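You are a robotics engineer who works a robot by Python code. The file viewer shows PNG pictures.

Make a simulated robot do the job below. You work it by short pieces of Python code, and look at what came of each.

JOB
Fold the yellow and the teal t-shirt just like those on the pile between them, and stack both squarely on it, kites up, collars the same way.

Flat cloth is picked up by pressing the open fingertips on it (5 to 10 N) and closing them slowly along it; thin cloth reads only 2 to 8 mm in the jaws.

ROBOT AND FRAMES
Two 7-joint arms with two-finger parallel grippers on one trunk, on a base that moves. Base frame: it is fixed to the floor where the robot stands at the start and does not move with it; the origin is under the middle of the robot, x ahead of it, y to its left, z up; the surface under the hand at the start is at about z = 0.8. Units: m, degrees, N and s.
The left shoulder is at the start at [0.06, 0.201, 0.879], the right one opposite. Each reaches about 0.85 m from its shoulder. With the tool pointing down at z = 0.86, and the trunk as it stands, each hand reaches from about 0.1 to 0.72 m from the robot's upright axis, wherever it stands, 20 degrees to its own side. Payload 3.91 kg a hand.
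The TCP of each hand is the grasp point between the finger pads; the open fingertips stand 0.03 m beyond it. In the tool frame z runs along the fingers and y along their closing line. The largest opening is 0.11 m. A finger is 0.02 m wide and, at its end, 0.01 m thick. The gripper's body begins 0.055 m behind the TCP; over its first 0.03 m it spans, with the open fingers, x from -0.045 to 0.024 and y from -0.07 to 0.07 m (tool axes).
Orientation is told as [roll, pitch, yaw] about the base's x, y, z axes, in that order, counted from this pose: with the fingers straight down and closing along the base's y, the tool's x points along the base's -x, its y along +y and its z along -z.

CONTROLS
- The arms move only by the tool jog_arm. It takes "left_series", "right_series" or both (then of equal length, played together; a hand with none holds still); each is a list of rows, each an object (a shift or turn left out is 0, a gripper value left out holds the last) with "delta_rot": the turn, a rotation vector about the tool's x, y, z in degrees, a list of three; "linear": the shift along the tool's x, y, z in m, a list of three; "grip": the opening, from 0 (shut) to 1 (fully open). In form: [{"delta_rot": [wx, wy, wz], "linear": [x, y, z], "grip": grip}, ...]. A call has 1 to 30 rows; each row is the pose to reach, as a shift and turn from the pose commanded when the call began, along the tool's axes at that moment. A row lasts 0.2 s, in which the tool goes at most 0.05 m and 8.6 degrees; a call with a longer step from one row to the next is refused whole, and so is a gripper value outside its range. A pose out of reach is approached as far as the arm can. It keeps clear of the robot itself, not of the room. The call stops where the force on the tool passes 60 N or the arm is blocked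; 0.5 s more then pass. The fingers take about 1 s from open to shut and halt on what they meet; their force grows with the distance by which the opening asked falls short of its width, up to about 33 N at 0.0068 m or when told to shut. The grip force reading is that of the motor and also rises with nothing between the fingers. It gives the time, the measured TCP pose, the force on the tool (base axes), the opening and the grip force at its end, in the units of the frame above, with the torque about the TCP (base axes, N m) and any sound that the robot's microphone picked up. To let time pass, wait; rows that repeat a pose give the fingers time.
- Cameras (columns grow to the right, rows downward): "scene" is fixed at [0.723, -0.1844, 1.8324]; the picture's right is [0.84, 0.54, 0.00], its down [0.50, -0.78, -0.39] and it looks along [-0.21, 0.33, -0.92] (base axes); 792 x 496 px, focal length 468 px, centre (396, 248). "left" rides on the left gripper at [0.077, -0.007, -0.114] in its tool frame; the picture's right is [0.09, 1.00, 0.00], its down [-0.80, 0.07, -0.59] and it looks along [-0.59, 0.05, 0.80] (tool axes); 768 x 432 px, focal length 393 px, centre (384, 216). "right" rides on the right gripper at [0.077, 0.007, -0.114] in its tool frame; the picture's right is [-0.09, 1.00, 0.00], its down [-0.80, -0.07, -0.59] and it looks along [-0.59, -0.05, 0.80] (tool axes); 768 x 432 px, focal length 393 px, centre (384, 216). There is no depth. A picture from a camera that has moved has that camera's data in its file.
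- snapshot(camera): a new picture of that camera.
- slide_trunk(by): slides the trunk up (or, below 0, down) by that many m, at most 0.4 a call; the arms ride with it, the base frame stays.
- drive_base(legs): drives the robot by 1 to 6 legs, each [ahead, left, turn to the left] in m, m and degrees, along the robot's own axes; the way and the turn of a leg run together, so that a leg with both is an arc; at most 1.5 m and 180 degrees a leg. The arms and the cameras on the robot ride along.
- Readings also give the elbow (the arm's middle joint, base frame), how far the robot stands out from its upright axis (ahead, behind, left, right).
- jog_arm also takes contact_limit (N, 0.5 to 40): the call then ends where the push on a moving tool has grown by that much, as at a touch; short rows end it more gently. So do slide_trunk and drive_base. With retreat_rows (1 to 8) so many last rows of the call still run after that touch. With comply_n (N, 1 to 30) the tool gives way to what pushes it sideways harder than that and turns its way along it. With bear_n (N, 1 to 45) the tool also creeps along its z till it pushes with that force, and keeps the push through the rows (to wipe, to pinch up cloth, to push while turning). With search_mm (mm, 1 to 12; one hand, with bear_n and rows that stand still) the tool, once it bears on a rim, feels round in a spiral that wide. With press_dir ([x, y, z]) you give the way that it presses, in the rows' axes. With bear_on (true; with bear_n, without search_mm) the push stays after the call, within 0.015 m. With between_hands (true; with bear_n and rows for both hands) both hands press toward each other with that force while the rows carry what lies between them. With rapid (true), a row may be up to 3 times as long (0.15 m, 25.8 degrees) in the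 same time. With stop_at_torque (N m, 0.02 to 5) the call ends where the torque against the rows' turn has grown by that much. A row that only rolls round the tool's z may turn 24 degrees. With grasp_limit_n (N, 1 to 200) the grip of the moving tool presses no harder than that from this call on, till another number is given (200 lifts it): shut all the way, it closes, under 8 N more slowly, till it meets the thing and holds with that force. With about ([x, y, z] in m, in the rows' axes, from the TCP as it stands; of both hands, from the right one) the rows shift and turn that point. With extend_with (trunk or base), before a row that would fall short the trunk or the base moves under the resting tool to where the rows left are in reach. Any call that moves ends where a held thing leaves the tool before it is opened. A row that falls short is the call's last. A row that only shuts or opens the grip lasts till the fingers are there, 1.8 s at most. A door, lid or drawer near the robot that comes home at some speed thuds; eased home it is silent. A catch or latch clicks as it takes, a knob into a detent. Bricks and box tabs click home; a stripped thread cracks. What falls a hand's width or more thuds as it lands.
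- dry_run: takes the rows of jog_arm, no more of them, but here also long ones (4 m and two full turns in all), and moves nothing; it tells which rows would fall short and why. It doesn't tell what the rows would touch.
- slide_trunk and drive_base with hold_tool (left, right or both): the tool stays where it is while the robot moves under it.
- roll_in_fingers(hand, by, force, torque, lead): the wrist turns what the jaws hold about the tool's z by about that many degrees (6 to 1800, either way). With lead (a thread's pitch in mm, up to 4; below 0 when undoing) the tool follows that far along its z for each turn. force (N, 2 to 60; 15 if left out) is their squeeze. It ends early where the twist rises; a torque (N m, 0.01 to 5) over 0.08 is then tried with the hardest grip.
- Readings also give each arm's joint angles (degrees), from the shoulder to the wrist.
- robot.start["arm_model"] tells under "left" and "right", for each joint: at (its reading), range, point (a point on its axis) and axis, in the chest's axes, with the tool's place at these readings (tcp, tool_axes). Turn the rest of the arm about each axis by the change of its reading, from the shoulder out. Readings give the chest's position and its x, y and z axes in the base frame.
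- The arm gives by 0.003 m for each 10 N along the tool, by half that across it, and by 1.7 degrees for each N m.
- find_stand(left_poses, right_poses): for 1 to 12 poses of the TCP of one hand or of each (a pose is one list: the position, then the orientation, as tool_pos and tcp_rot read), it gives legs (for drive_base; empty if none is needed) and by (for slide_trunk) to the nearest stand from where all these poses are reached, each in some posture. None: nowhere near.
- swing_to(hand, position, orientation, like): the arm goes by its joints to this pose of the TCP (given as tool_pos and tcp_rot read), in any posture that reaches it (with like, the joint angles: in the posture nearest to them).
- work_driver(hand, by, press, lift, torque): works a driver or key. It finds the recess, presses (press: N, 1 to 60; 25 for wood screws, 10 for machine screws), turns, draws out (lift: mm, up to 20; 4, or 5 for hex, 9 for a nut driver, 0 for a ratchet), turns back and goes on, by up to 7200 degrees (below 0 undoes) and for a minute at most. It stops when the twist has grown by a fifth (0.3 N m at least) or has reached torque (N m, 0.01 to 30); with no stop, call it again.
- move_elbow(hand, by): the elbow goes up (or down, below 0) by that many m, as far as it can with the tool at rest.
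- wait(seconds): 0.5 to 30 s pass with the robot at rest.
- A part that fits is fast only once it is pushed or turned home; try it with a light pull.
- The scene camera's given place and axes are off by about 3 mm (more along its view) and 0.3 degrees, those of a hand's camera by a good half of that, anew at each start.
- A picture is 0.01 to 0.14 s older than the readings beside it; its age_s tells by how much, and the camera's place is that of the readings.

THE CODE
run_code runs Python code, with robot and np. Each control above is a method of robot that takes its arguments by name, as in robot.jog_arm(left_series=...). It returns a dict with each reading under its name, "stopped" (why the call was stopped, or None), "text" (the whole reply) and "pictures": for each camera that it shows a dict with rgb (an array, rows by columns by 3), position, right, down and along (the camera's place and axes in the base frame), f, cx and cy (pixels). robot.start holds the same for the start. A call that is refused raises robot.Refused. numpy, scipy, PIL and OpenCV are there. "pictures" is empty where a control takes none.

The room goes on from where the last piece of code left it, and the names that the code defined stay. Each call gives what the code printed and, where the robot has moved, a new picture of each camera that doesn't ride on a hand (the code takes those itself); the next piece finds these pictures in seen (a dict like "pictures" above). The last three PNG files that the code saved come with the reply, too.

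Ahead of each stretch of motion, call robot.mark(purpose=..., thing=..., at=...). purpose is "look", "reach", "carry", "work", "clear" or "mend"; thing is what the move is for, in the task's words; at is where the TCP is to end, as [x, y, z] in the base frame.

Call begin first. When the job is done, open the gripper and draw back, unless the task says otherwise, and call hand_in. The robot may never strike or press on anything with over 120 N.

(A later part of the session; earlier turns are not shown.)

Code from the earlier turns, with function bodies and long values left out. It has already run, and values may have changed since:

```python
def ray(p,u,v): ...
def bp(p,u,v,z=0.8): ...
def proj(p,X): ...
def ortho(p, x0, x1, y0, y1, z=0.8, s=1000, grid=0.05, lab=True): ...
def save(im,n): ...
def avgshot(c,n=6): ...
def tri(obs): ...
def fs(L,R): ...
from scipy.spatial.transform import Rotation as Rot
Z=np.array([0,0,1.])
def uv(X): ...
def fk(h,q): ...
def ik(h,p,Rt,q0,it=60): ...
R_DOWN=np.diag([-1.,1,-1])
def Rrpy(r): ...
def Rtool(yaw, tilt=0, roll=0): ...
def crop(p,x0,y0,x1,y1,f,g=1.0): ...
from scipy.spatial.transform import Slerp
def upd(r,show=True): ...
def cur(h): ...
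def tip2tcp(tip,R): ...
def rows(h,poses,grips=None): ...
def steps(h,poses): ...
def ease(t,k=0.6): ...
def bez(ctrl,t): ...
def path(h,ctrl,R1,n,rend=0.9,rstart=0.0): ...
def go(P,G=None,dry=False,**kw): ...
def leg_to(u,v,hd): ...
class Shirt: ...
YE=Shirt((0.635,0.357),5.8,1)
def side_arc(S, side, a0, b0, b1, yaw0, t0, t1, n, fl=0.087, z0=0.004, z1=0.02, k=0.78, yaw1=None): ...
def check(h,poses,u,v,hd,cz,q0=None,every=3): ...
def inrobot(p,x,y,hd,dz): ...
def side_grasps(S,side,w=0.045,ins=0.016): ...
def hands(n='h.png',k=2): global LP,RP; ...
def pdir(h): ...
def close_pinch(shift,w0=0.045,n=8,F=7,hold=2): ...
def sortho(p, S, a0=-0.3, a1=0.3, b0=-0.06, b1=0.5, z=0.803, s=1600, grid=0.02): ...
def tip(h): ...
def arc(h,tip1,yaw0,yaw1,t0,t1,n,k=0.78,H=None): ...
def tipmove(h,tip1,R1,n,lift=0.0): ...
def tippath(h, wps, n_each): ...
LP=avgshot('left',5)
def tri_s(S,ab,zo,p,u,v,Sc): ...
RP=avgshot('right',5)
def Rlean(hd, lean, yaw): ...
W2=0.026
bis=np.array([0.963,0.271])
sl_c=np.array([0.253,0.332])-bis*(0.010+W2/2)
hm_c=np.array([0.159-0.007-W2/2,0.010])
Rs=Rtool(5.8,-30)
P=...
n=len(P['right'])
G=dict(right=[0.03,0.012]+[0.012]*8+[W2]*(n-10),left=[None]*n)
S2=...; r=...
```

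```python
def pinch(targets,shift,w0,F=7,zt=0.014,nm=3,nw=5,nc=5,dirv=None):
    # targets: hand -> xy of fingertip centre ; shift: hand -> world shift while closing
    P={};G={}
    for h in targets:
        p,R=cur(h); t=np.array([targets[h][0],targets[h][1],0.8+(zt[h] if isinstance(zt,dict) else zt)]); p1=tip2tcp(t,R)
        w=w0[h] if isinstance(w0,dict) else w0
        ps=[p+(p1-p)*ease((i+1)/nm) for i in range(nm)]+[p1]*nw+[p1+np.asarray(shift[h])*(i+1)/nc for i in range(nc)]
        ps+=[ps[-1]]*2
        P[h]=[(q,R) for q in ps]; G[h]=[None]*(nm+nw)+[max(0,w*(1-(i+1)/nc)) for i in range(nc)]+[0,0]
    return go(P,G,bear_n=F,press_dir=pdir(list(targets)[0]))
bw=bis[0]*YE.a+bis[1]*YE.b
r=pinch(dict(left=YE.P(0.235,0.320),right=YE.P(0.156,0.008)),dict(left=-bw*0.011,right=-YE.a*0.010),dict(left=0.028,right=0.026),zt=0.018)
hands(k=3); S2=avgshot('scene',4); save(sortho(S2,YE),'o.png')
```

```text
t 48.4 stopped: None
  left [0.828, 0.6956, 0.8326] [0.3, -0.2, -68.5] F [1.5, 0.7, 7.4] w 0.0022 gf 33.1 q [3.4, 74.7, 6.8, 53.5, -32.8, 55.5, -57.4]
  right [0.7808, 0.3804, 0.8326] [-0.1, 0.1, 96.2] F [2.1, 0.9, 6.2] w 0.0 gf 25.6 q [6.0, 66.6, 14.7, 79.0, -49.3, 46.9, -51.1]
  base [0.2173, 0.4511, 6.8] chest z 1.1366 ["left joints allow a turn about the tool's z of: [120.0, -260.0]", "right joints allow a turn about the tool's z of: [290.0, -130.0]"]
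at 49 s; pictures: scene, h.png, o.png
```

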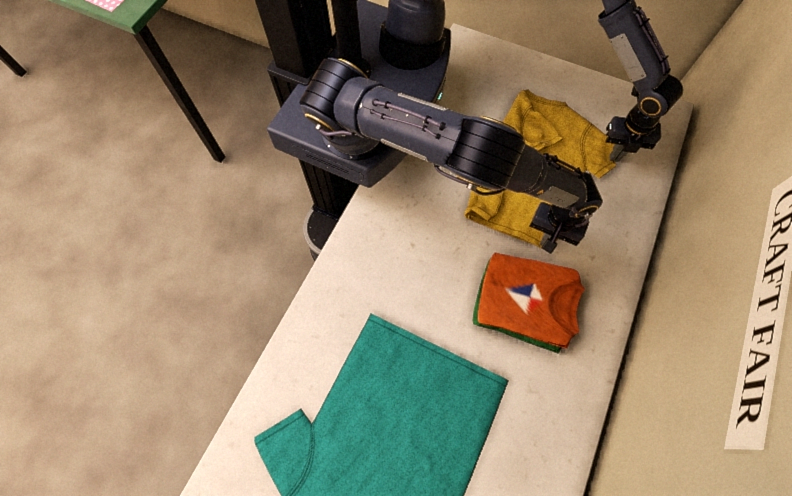

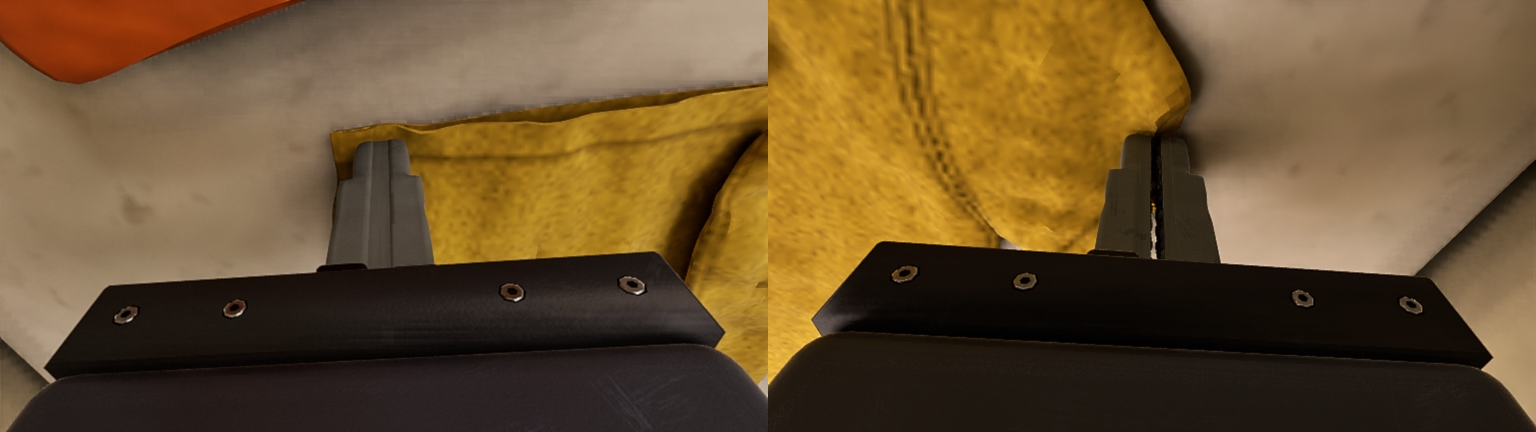

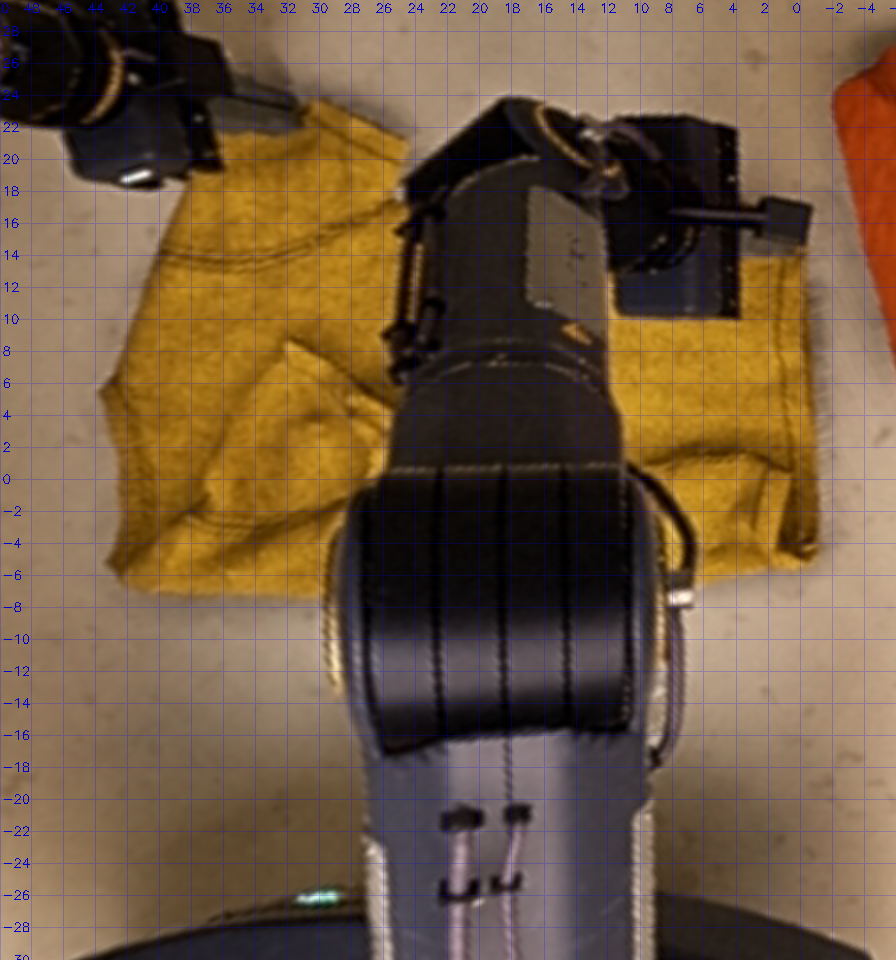

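```python
robot.mark(purpose='mend',thing='yellow t-shirt, far hem corner',at=YE.P(0.152,0.008,0.046).tolist())
P=dict(right=tippath('right',[(tip('right')+[0,0,0.013],cur('right')[1]),(YE.P(0.152,0.008,0.017),Rlean(5.8,-3,95.8))],[2,2]))
r=go(P,dict(right=[0,0.015,0.042,0.042]))
RP=avgshot('right',3); save(np.hstack([crop(RP,250,50,520,270,3),sortho(RP,YE,0.07,0.21,-0.05,0.09,z=0.803,s=4715,grid=0.01)[:660]]),'o2.png')
```

```text
t 49.8 stopped: None
  left [0.8278, 0.6955, 0.8326] [0.3, -0.1, -68.5] F [1.7, 0.6, 6.7] w 0.0022 gf 33.0 q [3.4, 74.7, 6.8, 53.6, -32.8, 55.5, -57.3]
  right [0.7855, 0.3801, 0.8438] [3.4, -0.4, 95.6] F [0.1, 0.3, -0.4] w 0.0417 gf 0.0 q [6.7, 67.1, 16.8, 75.0, -45.8, 53.0, -54.8]
  base [0.2173, 0.4511, 6.8] chest z 1.1366 ["right joints allow a turn about the tool's z of: [280.0, -120.0]"]
at 50 s; pictures: scene, o2.png
```

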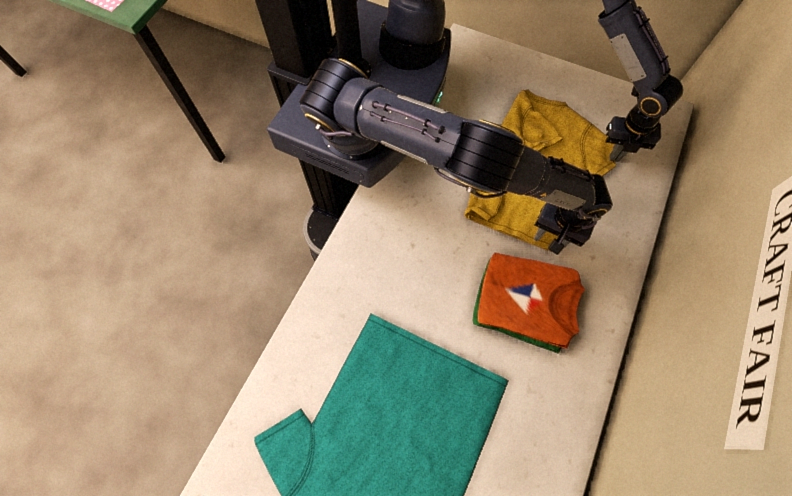

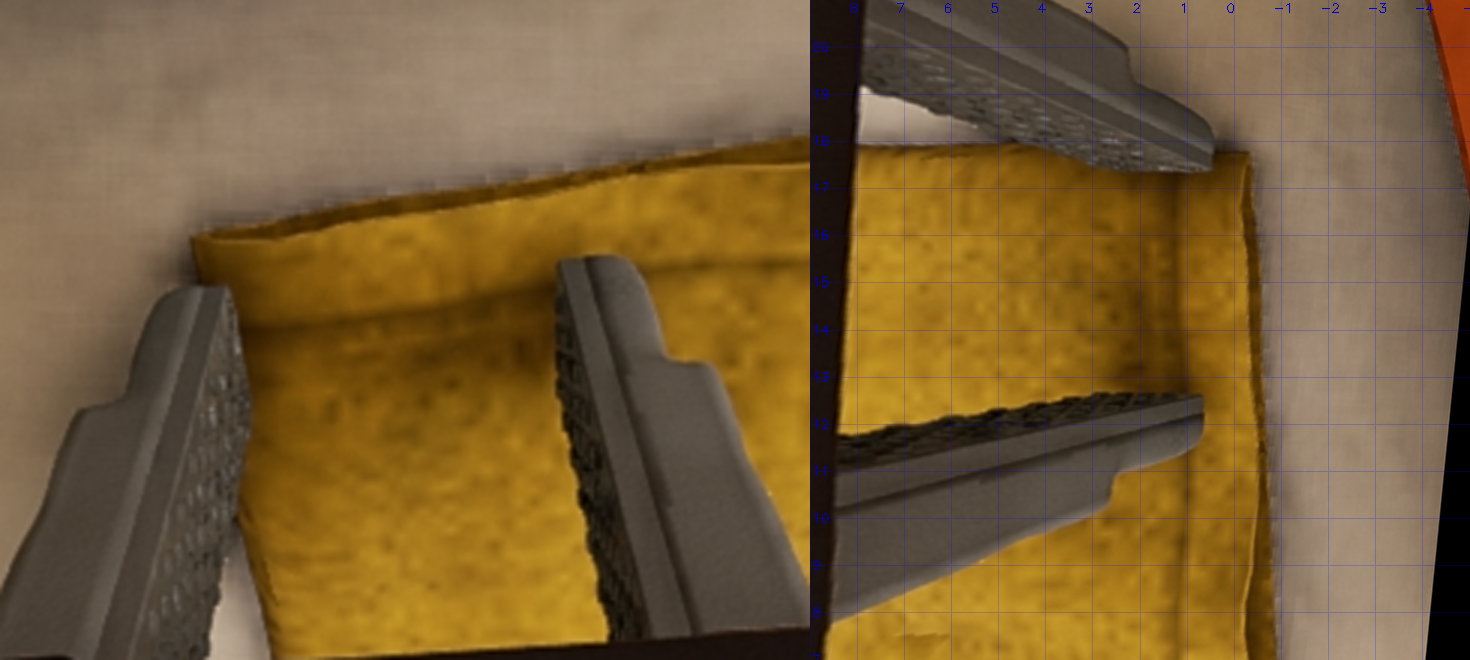

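```python
r=pinch(dict(right=YE.P(0.161,0.010)),dict(right=-YE.a*0.018),0.042,zt=0.011,nm=2,nw=4,nc=7)
hands(k=3)
```

```text
t 53.1 stopped: None
  left [0.8275, 0.6954, 0.8326] [0.3, -0.1, -68.6] F [0.8, 0.3, 6.9] w 0.0022 gf 32.8 q [3.4, 74.7, 6.8, 53.5, -32.8, 55.6, -57.4]
  right [0.7793, 0.3819, 0.832] [3.0, 0.0, 95.6] F [1.8, 0.8, 7.4] w 0.0053 gf 4.4 q [6.2, 67.9, 15.6, 76.2, -46.7, 50.8, -53.2]
  base [0.2173, 0.4511, 6.8] chest z 1.1367 ["right joints allow a turn about the tool's z of: [280.0, -130.0]"]
at 53 s; pictures: scene, h.png
```

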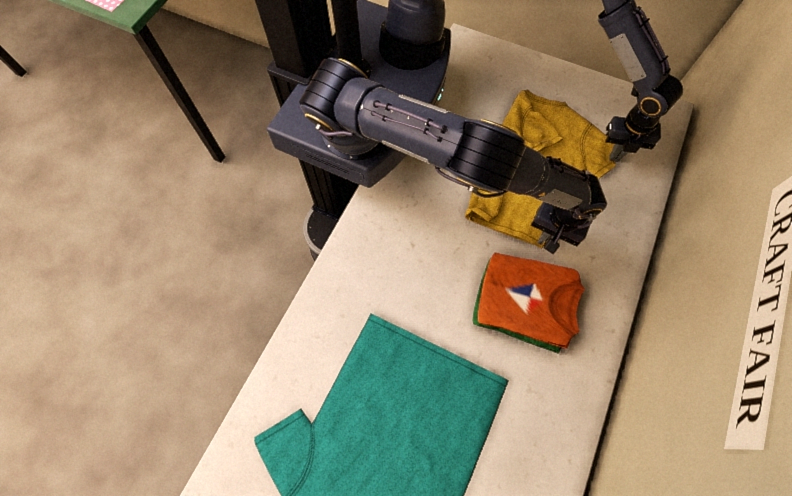

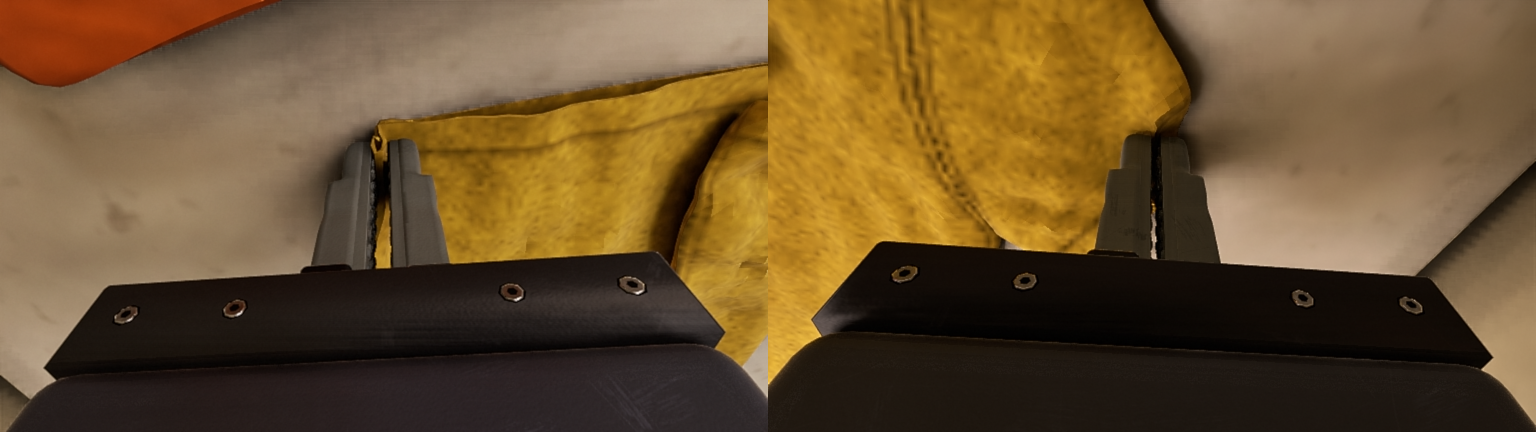

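```python
r=robot.snapshot(camera='right'); print(r['text'])
upd(r)
print({h:YE.ab(tip(h)) for h in ('left','right')})
hands(k=3); S2=avgshot('scene',4); save(sortho(S2,YE),'o.png')
save(np.hstack([crop(RP,300,90,470,230,5),crop(LP,300,70,470,210,5,.7)]),'z1.png')
```

```text
taken
t None stopped: None
  left [0.8275, 0.6954, 0.8326] [0.3, -0.1, -68.6] F [0.8, 0.3, 6.9] w 0.0022 gf 32.8 q [3.4, 74.7, 6.8, 53.5, -32.8, 55.6, -57.4]
  right [0.7793, 0.3819, 0.832] [3.0, 0.0, 95.6] F [1.8, 0.8, 7.4] w 0.0053 gf 4.4 q [6.2, 67.9, 15.6, 76.2, -46.7, 50.8, -53.2]
  base [0.2173, 0.4511, 6.8] chest z 1.1367 ['taken']
{'left': array([0.226, 0.317]), 'right': array([0.145, 0.01 ])}
at 53 s; pictures: h.png, o.png, z1.png
```

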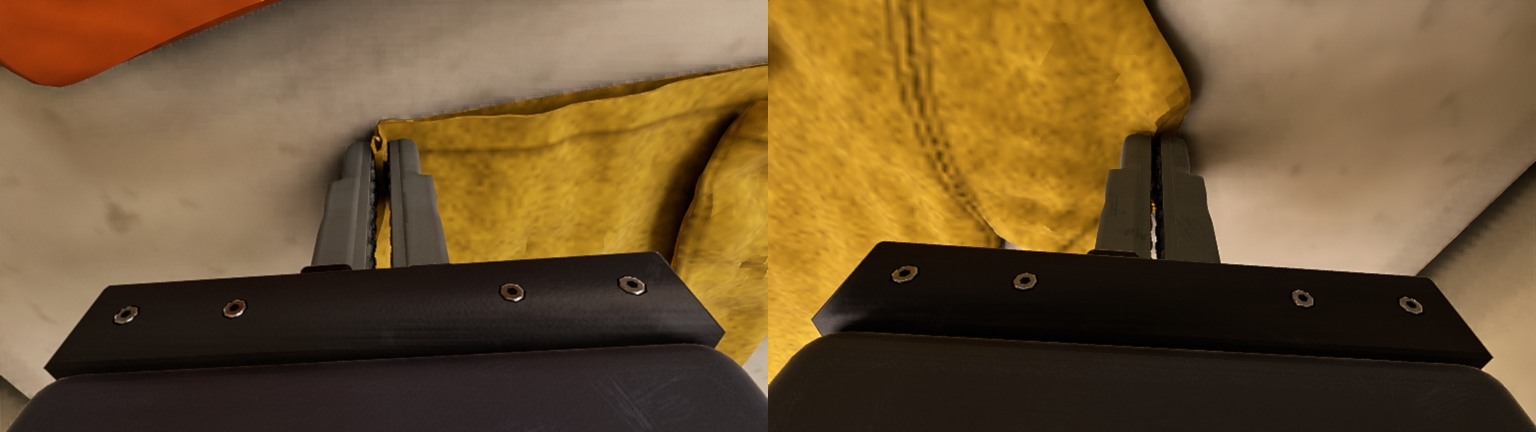

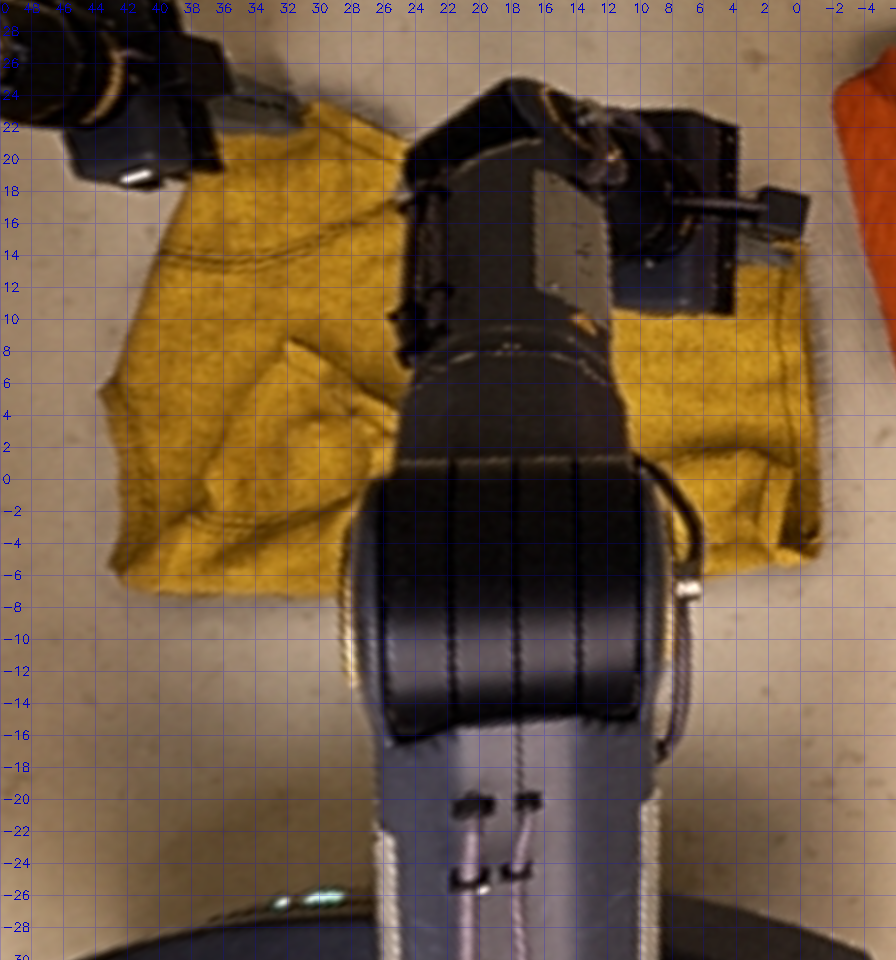

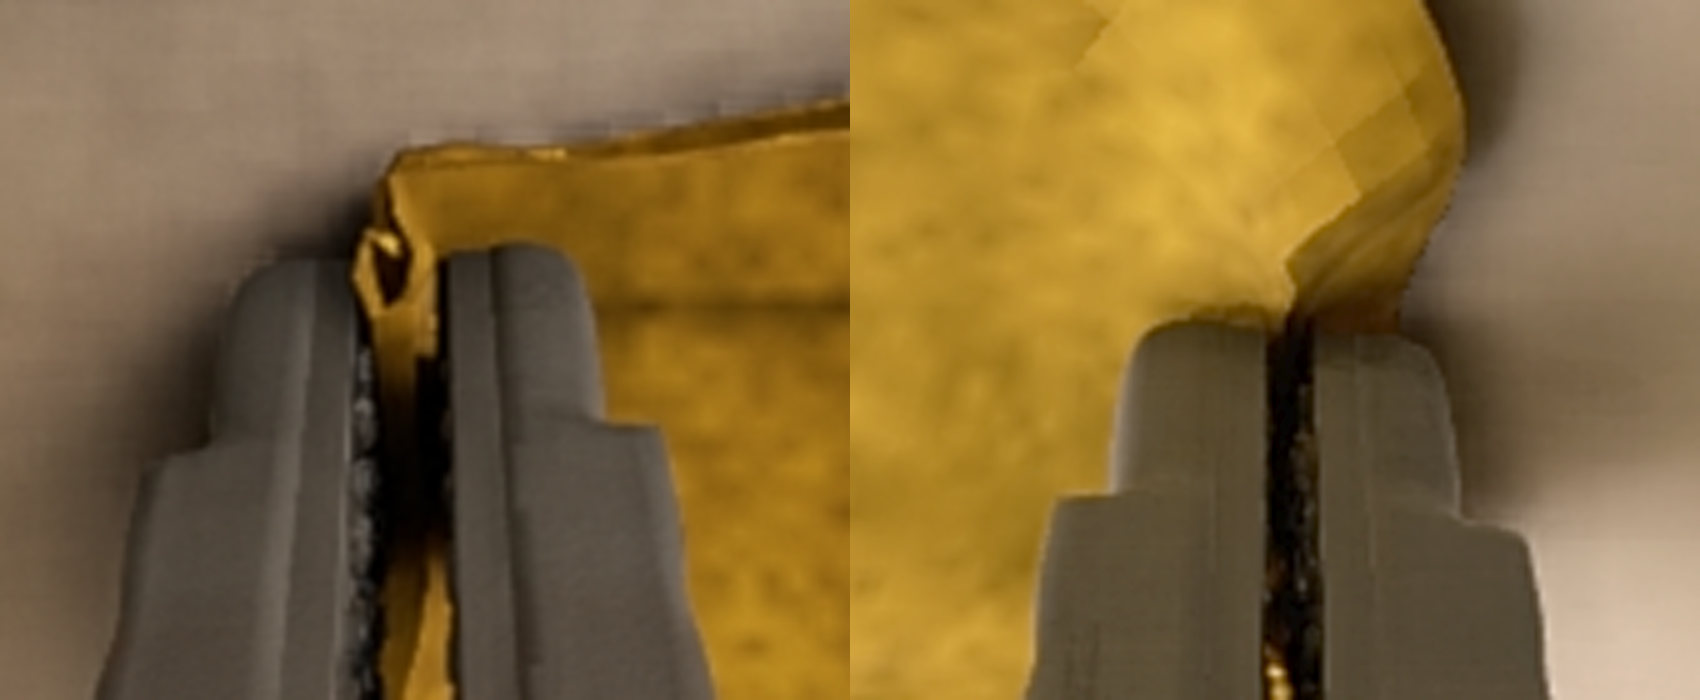

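```python
def arc2(h,tip1,R1,n,k=0.78,H=None,pre=0):
    t_0=tip(h); R0_=cur(h)[1]; sl=Slerp([0,1],Rot.from_matrix([R0_,R1])); d=np.asarray(tip1)-t_0; r=np.linalg.norm(d[:2])/2
    out=[cur(h)]*pre
    if H is None: H=k*r
    for i in range(1,n+1):
        e=ease(i/n,0.5); ph=np.pi*e; s=(1-np.cos(ph))/2; s=0.75*s+0.25*e
        R=sl(e).as_matrix(); t=t_0+d*[s,s,e]+Z*H*np.sin(ph)
        out.append((tip2tcp(t,R),R))
    return out
n=17
P=dict(left=arc2('left',YE.P(-0.032,0.314,0.022),Rlean(5.8,25,-98),n,k=0.72,pre=1),
       right=arc2('right',YE.P(0.066,0.007,0.016),Rlean(5.8,30,95.8),n,k=0.78,pre=1))
G={h:[0]*(n+1) for h in P}
r=go(P,G,dry=True)
if 'every row' in r['text']:
    robot.mark(purpose='work',thing='yellow t-shirt, fold far side in',at=P['left'][-1][0].tolist())
    r=go(P,G); hands(k=3); S2=avgshot('scene',4); save(sortho(S2,YE),'o.png')
```

```text
{'left': [0.029, 2.887], 'right': [0.01, 2.493]}
every row is in reach
t 57.2 stopped: None
  left [0.5571, 0.6637, 0.8467] [23.9, 5.7, -96.8] F [0.2, -0.1, 0.6] w 0.002 gf 32.7 q [-51.0, 81.3, -54.0, 136.7, -32.8, -45.2, -40.5]
  right [0.6836, 0.3685, 0.8399] [-29.7, -0.2, 95.5] F [0.3, 0.3, 0.0] w 0.0031 gf 32.7 q [-0.6, 58.5, 4.0, 121.1, -141.6, 37.3, 49.3]
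  base [0.2173, 0.4511, 6.8] chest z 1.1378 ["left joints allow a turn about the tool's z of: [100.0, -360.0]", "right joints allow a turn about the tool's z of: [200.0, -260.0]"]
at 57 s; pictures: scene, h.png, o.png
```

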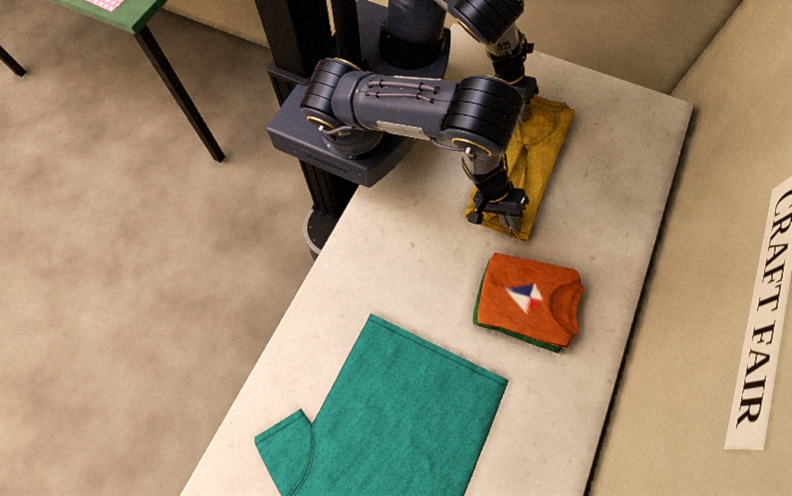

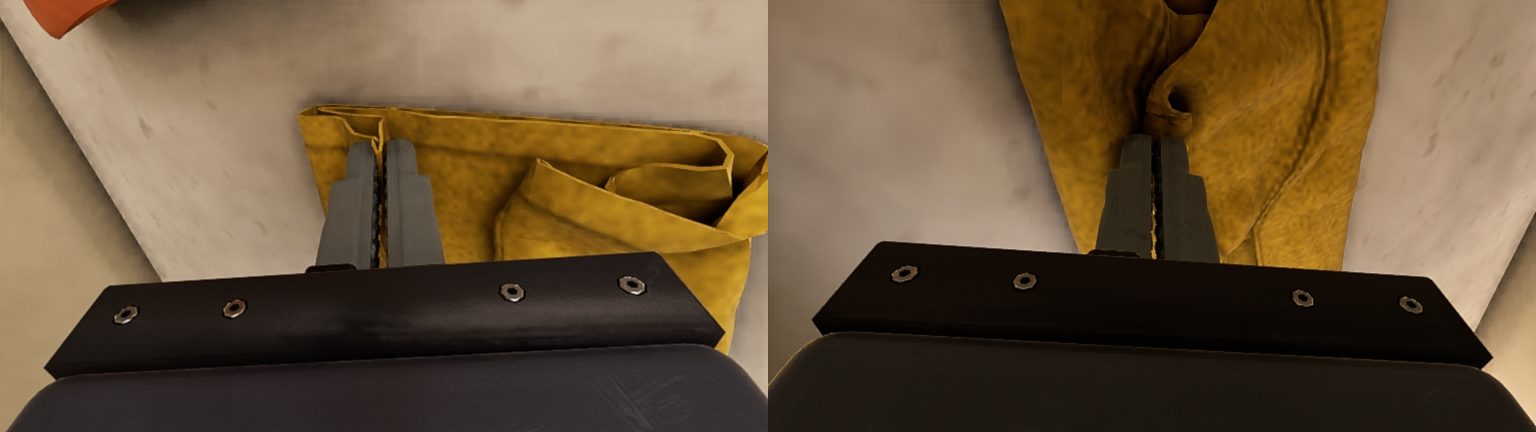

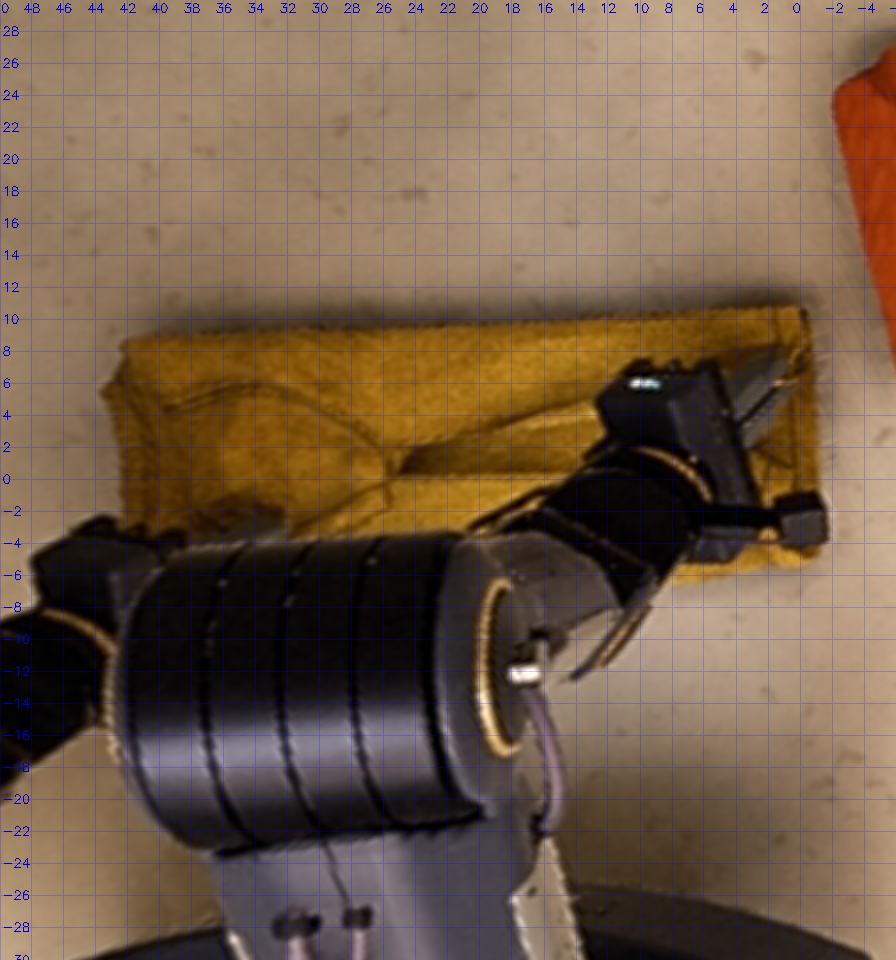

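```python
P=dict(left=tippath('left',[(YE.P(-0.034,0.314,0.022),Rlean(5.8,14,-98)),(YE.P(-0.05,0.316,0.02),Rlean(5.8,0,-98)),(YE.P(-0.074,0.318,0.026),Rlean(5.8,0,-98)),(YE.P(-0.06,0.29,0.10),Rlean(5.8,0,-85))],[2,3,3,4]),
       right=tippath('right',[(YE.P(0.064,0.008,0.016),Rlean(5.8,17,95.8)),(YE.P(0.05,0.009,0.014),Rlean(5.8,0,95.8)),(YE.P(0.022,0.009,0.021),Rlean(5.8,0,95.8)),(YE.P(0.0,0.0,0.10),Rlean(5.8,0,85))],[2,3,3,4]))
G={h:[0.02]*9+[0.045]*3 for h in P}
r=go(P,G,dry=True)
if 'every row' in r['text']:
    robot.mark(purpose='clear',thing='yellow t-shirt, far side',at=P['left'][-1][0].tolist())
    r=go(P,G); hands(k=3); S2=avgshot('scene',4); save(sortho(S2,YE),'o.png')
```

```text
{'left': [0.03, 5.266], 'right': [0.029, 6.353]}
every row is in reach
t 61.0 stopped: None
  left [0.545, 0.64, 0.9304] [0.2, -0.2, -85.1] F [0.1, 0.1, 0.0] w 0.0451 gf 0.0 q [-6.5, 34.8, 3.8, 127.2, -47.9, 30.1, -38.0]
  right [0.6349, 0.3578, 0.9295] [-0.1, -0.1, 85.3] F [0.2, 0.1, -0.1] w 0.0451 gf 0.0 q [-56.3, 64.6, -64.7, 115.8, -123.5, -43.7, 64.1]
  base [0.2173, 0.4511, 6.8] chest z 1.1369 ["left joints allow a turn about the tool's z of: [150.0, -250.0]", "right joints allow a turn about the tool's z of: [120.0, -270.0]"]
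at 61 s; pictures: scene, h.png, o.png
```

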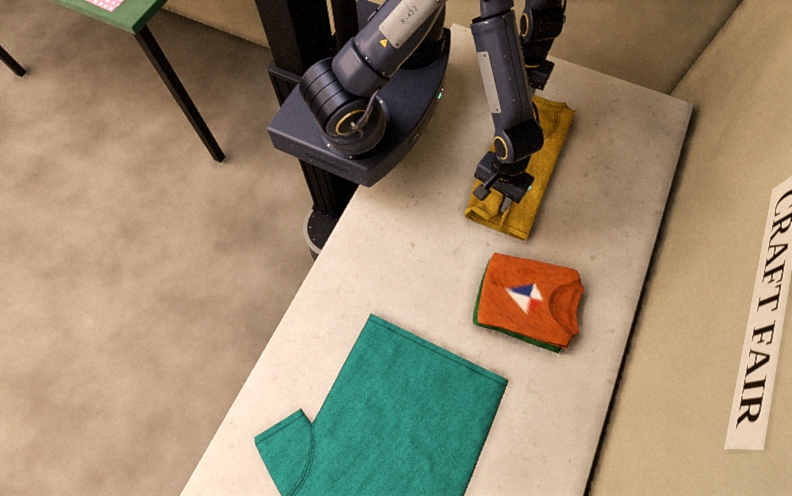

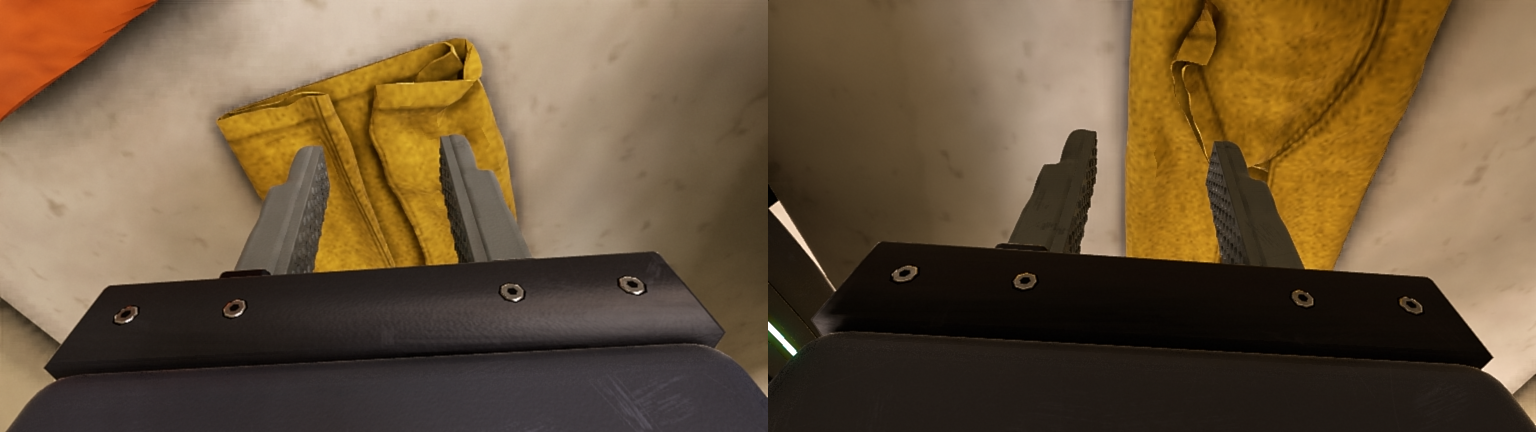

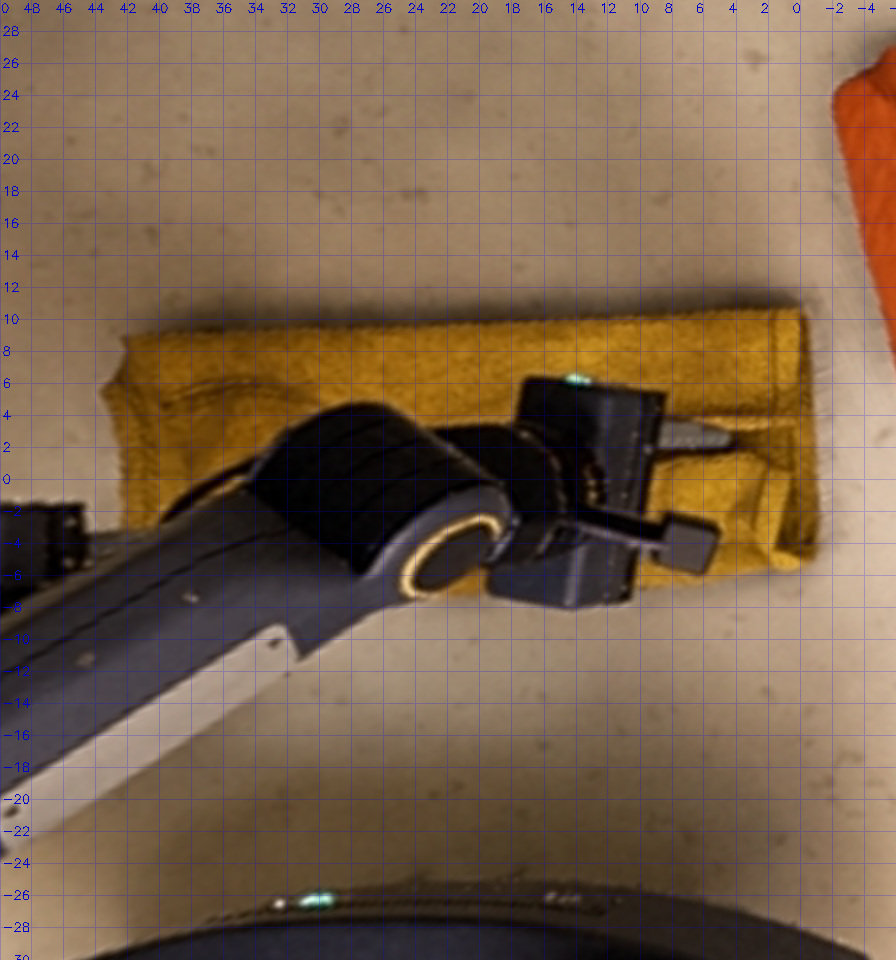

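```python
save(np.hstack([sortho(RP,YE,-0.10,0.14,-0.05,0.13,z=0.804,s=3600,grid=0.01),sortho(LP,YE,-0.10,0.14,0.18,0.40,z=0.815,s=3600,grid=0.01)]),'o2.png')
save(crop(LP,330,0,620,200,4,.7),'z1.png')
# half-fold hand poses: closing along b; hands lean apart
hd=YE.hd-2.0
def Rpair(hd,yawL_far=True,lean=16):
    return dict(left=Rlean(hd,-lean,hd),right=Rlean(hd,lean,hd))
RR=Rpair(hd)
for name,(bl,z) in dict(hem=(0.01,0.02),mid=(0.21,0.18),collar=(0.40,0.03)).items():
    P=dict(left=[(tip2tcp(YE.P(0.09-bl*0.04,bl,z),RR['left']),RR['left'])],right=[(tip2tcp(YE.P(-0.035-bl*0.04,bl,z),RR['right']),RR['right'])])
    print(name); r=go(P,dry=True)
    for h in P: check(h,P[h],-0.075,0.465,6.8,1.137)
```

```text
hem
{'left': [0.333, 90.087], 'right': [0.092, 82.756]}
every row is in reach
left 0 [-30.  90.  -1.  40.  -9.  75.  34.] err 0.000 tcp [ 0.5  -0.14 -0.29]
right 0 [-42.  63. -35. 131. -21. -16.  46.] err 0.000 tcp [ 0.36 -0.13 -0.29]
mid
{'left': [0.188, 90.087], 'right': [0.23, 82.756]}
right hand would fall short: row 1 (row 1: the arm would meet the robot's body; short by 0.031 m and 12.0 degrees; the last pose is in reach with the trunk moved by -0.15 m; with extend_with the robot looks for a place from which the rows are in reach)
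left 0 [-19.  53.  -3.  74. -13.  75.  22.] err 0.000 tcp [ 0.5   0.06 -0.13]
right 0 [-55.  43.  -8. 110. -35.  37.  79.] err 0.000 tcp [ 0.36  0.07 -0.13]
collar
{'left': [0.194, 90.087], 'right': [0.41, 82.756]}
right hand would fall short: row 1 (row 1: the arm would meet the other arm; short by 0.112 m and 23.0 degrees; no clear posture reaches the last pose from here; it does with the base 0.1 m ahead and 0.0 to the left; it does with the tool turned by [-14.0, -1.0, -4.0] degrees about the base axes; with extend_with the robot looks for a place from which the rows are in reach)
left 0 [  2.  60. -11.  79. -16.  56.   2.] err 0.000 tcp [ 0.49  0.26 -0.28]
right 0 [-67.  83. -11.  72. -19.  39.  81.] err 0.000 tcp [ 0.35  0.26 -0.28]
at 61 s; pictures: scene, o2.png, z1.png
```

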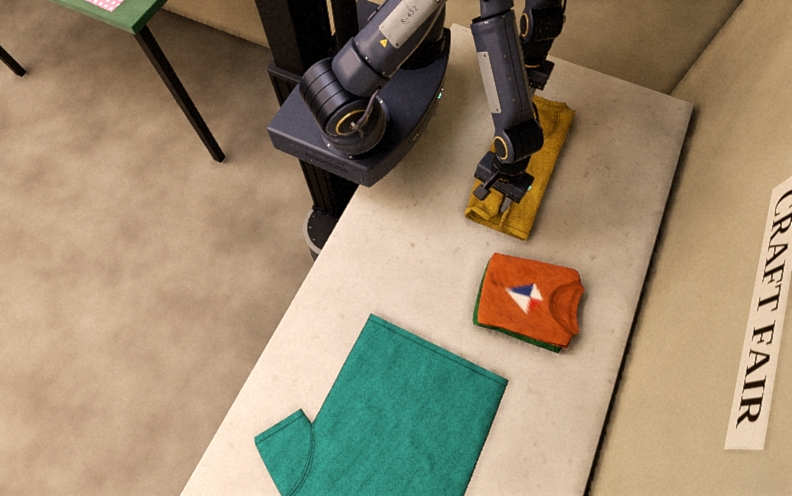

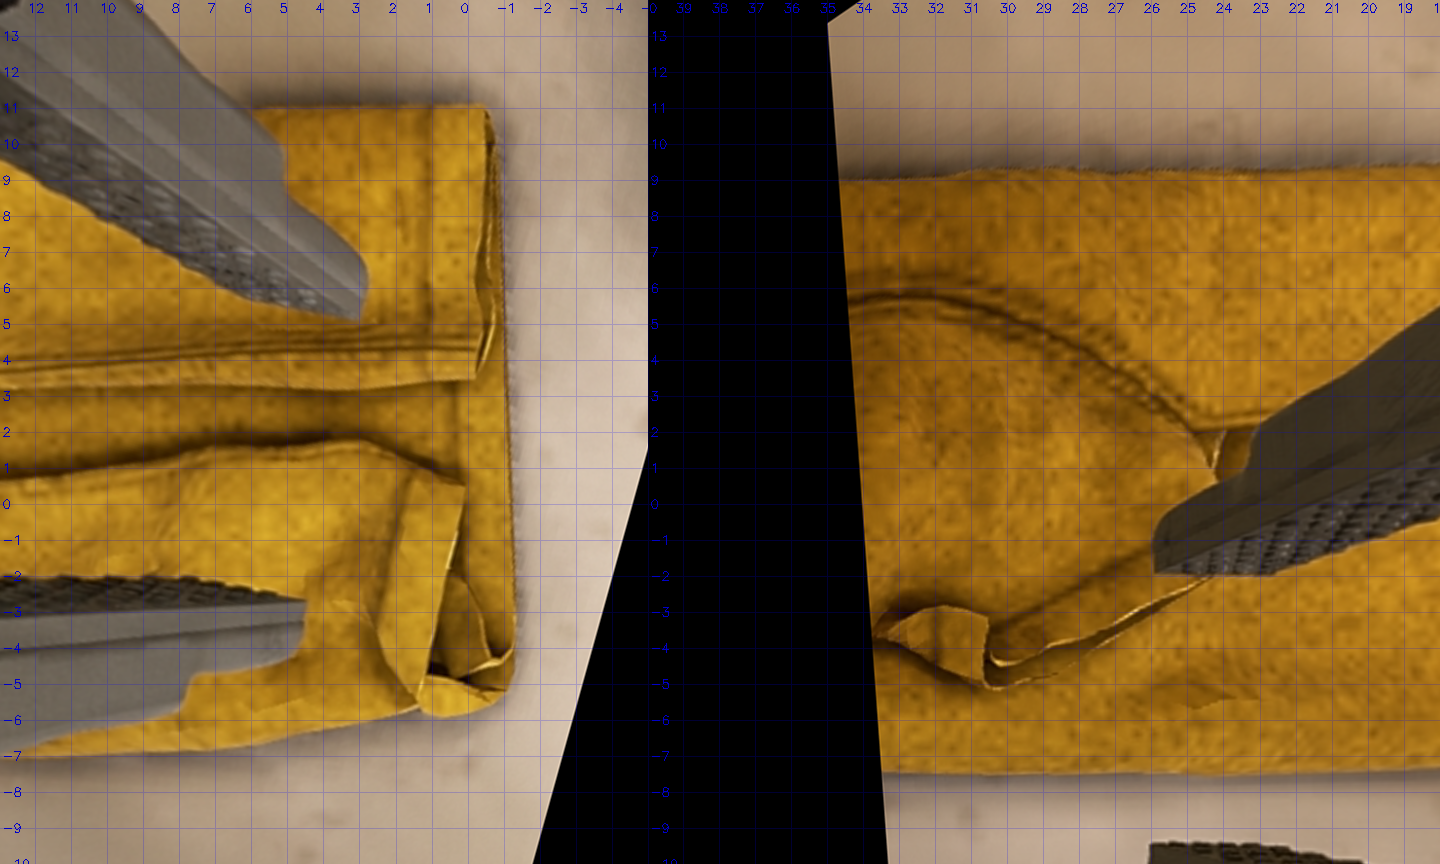

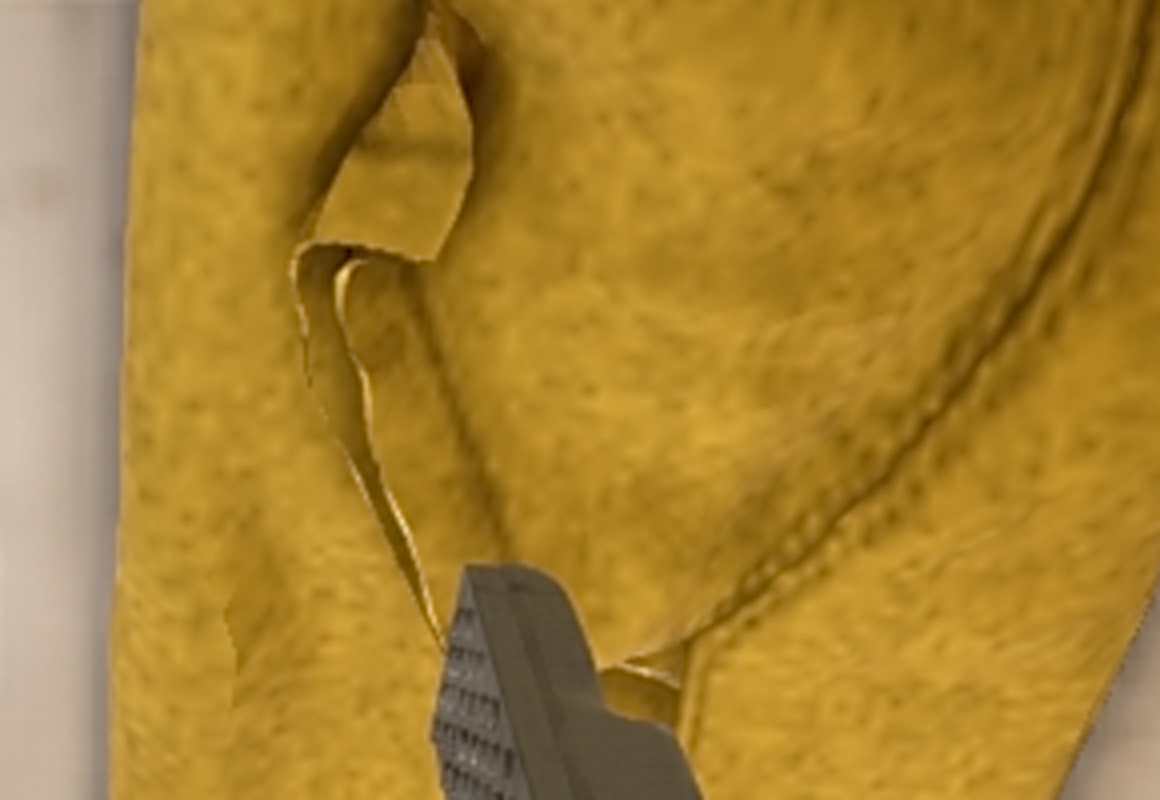

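```python
SP=Shirt(YE.P(0.028,-0.010)[:2],8.2,1)
def Rtr(hd,tilt,roll):
    return (Rot.from_euler('z',hd,degrees=True)*Rot.from_euler('x',roll,degrees=True)*Rot.from_euler('y',-tilt,degrees=True)).as_matrix()@R_DOWN
TL=dict(left=-15,right=15); AA=dict(left=0.06,right=-0.06)
def pair(S,b,z,roll,da=0,tl=None):
    tl=tl or TL
    return {h:(S.P(AA[h]+da,b,z),Rtr(S.hd,tl[h],roll)) for h in AA}
def tcp(w): return (tip2tcp(w[0],w[1]),w[1])
w=pair(SP,0.0185,0.032,5)
PA=dict(left=tippath('left',[(SP.P(0.03,0.19,0.105),Rtr(SP.hd-50,-8,0)),(SP.P(0.065,0.05,0.07),Rtr(SP.hd-5,-15,4)),w['left']],[6,7,4]),
        right=tippath('right',[(SP.P(-0.06,0.0,0.085),Rtr(SP.hd+35,10,2)),(SP.P(-0.062,0.015,0.05),Rtr(SP.hd,15,5)),w['right']],[7,6,4]))
print('approach'); r=go(PA,dry=True)
for bend in (0.28,0.32,0.36):
    seq=[pair(SP,0.04,0.01,5),pair(SP,0.03,0.10,5),pair(SP,0.04,0.19,0),pair(SP,0.14,0.17,-10),pair(SP,bend-0.06,0.10,-15),pair(SP,bend,0.03,-15),pair(SP,bend+0.02,0.012,-9)]
    P={h:PA[h][2::2]+[tcp(s[h]) for s in seq] for h in AA}
    print(bend,len(P['left'])); r=go(P,dry=True)
```

```text
approach
{'left': [0.03, 7.341], 'right': [0.008, 6.201]}
every row is in reach
0.28 15
{'left': [0.109, 22.023], 'right': [0.109, 18.602]}
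left hand would fall short: row 13 (row 13: the arm would meet the other arm; short by 0.05 m and 3.0 degrees; another posture of the arm reaches the last pose; with extend_with the robot looks for a place from which the rows are in reach)
0.32 15
{'left': [0.141, 22.023], 'right': [0.141, 18.602]}
left hand would fall short: row 13 (row 13: the arm would meet the other arm; short by 0.084 m and 3.0 degrees; another posture of the arm reaches the last pose; with extend_with the robot looks for a place from which the rows are in reach)
0.36 15
{'left': [0.177, 22.023], 'right': [0.177, 18.602]}
left hand would fall short: row 13 (row 13: the arm would meet the other arm; short by 0.123 m and 4.0 degrees; another posture of the arm reaches the last pose; with extend_with the robot looks for a place from which the rows are in reach)
at 61 s; pictures: scene
```

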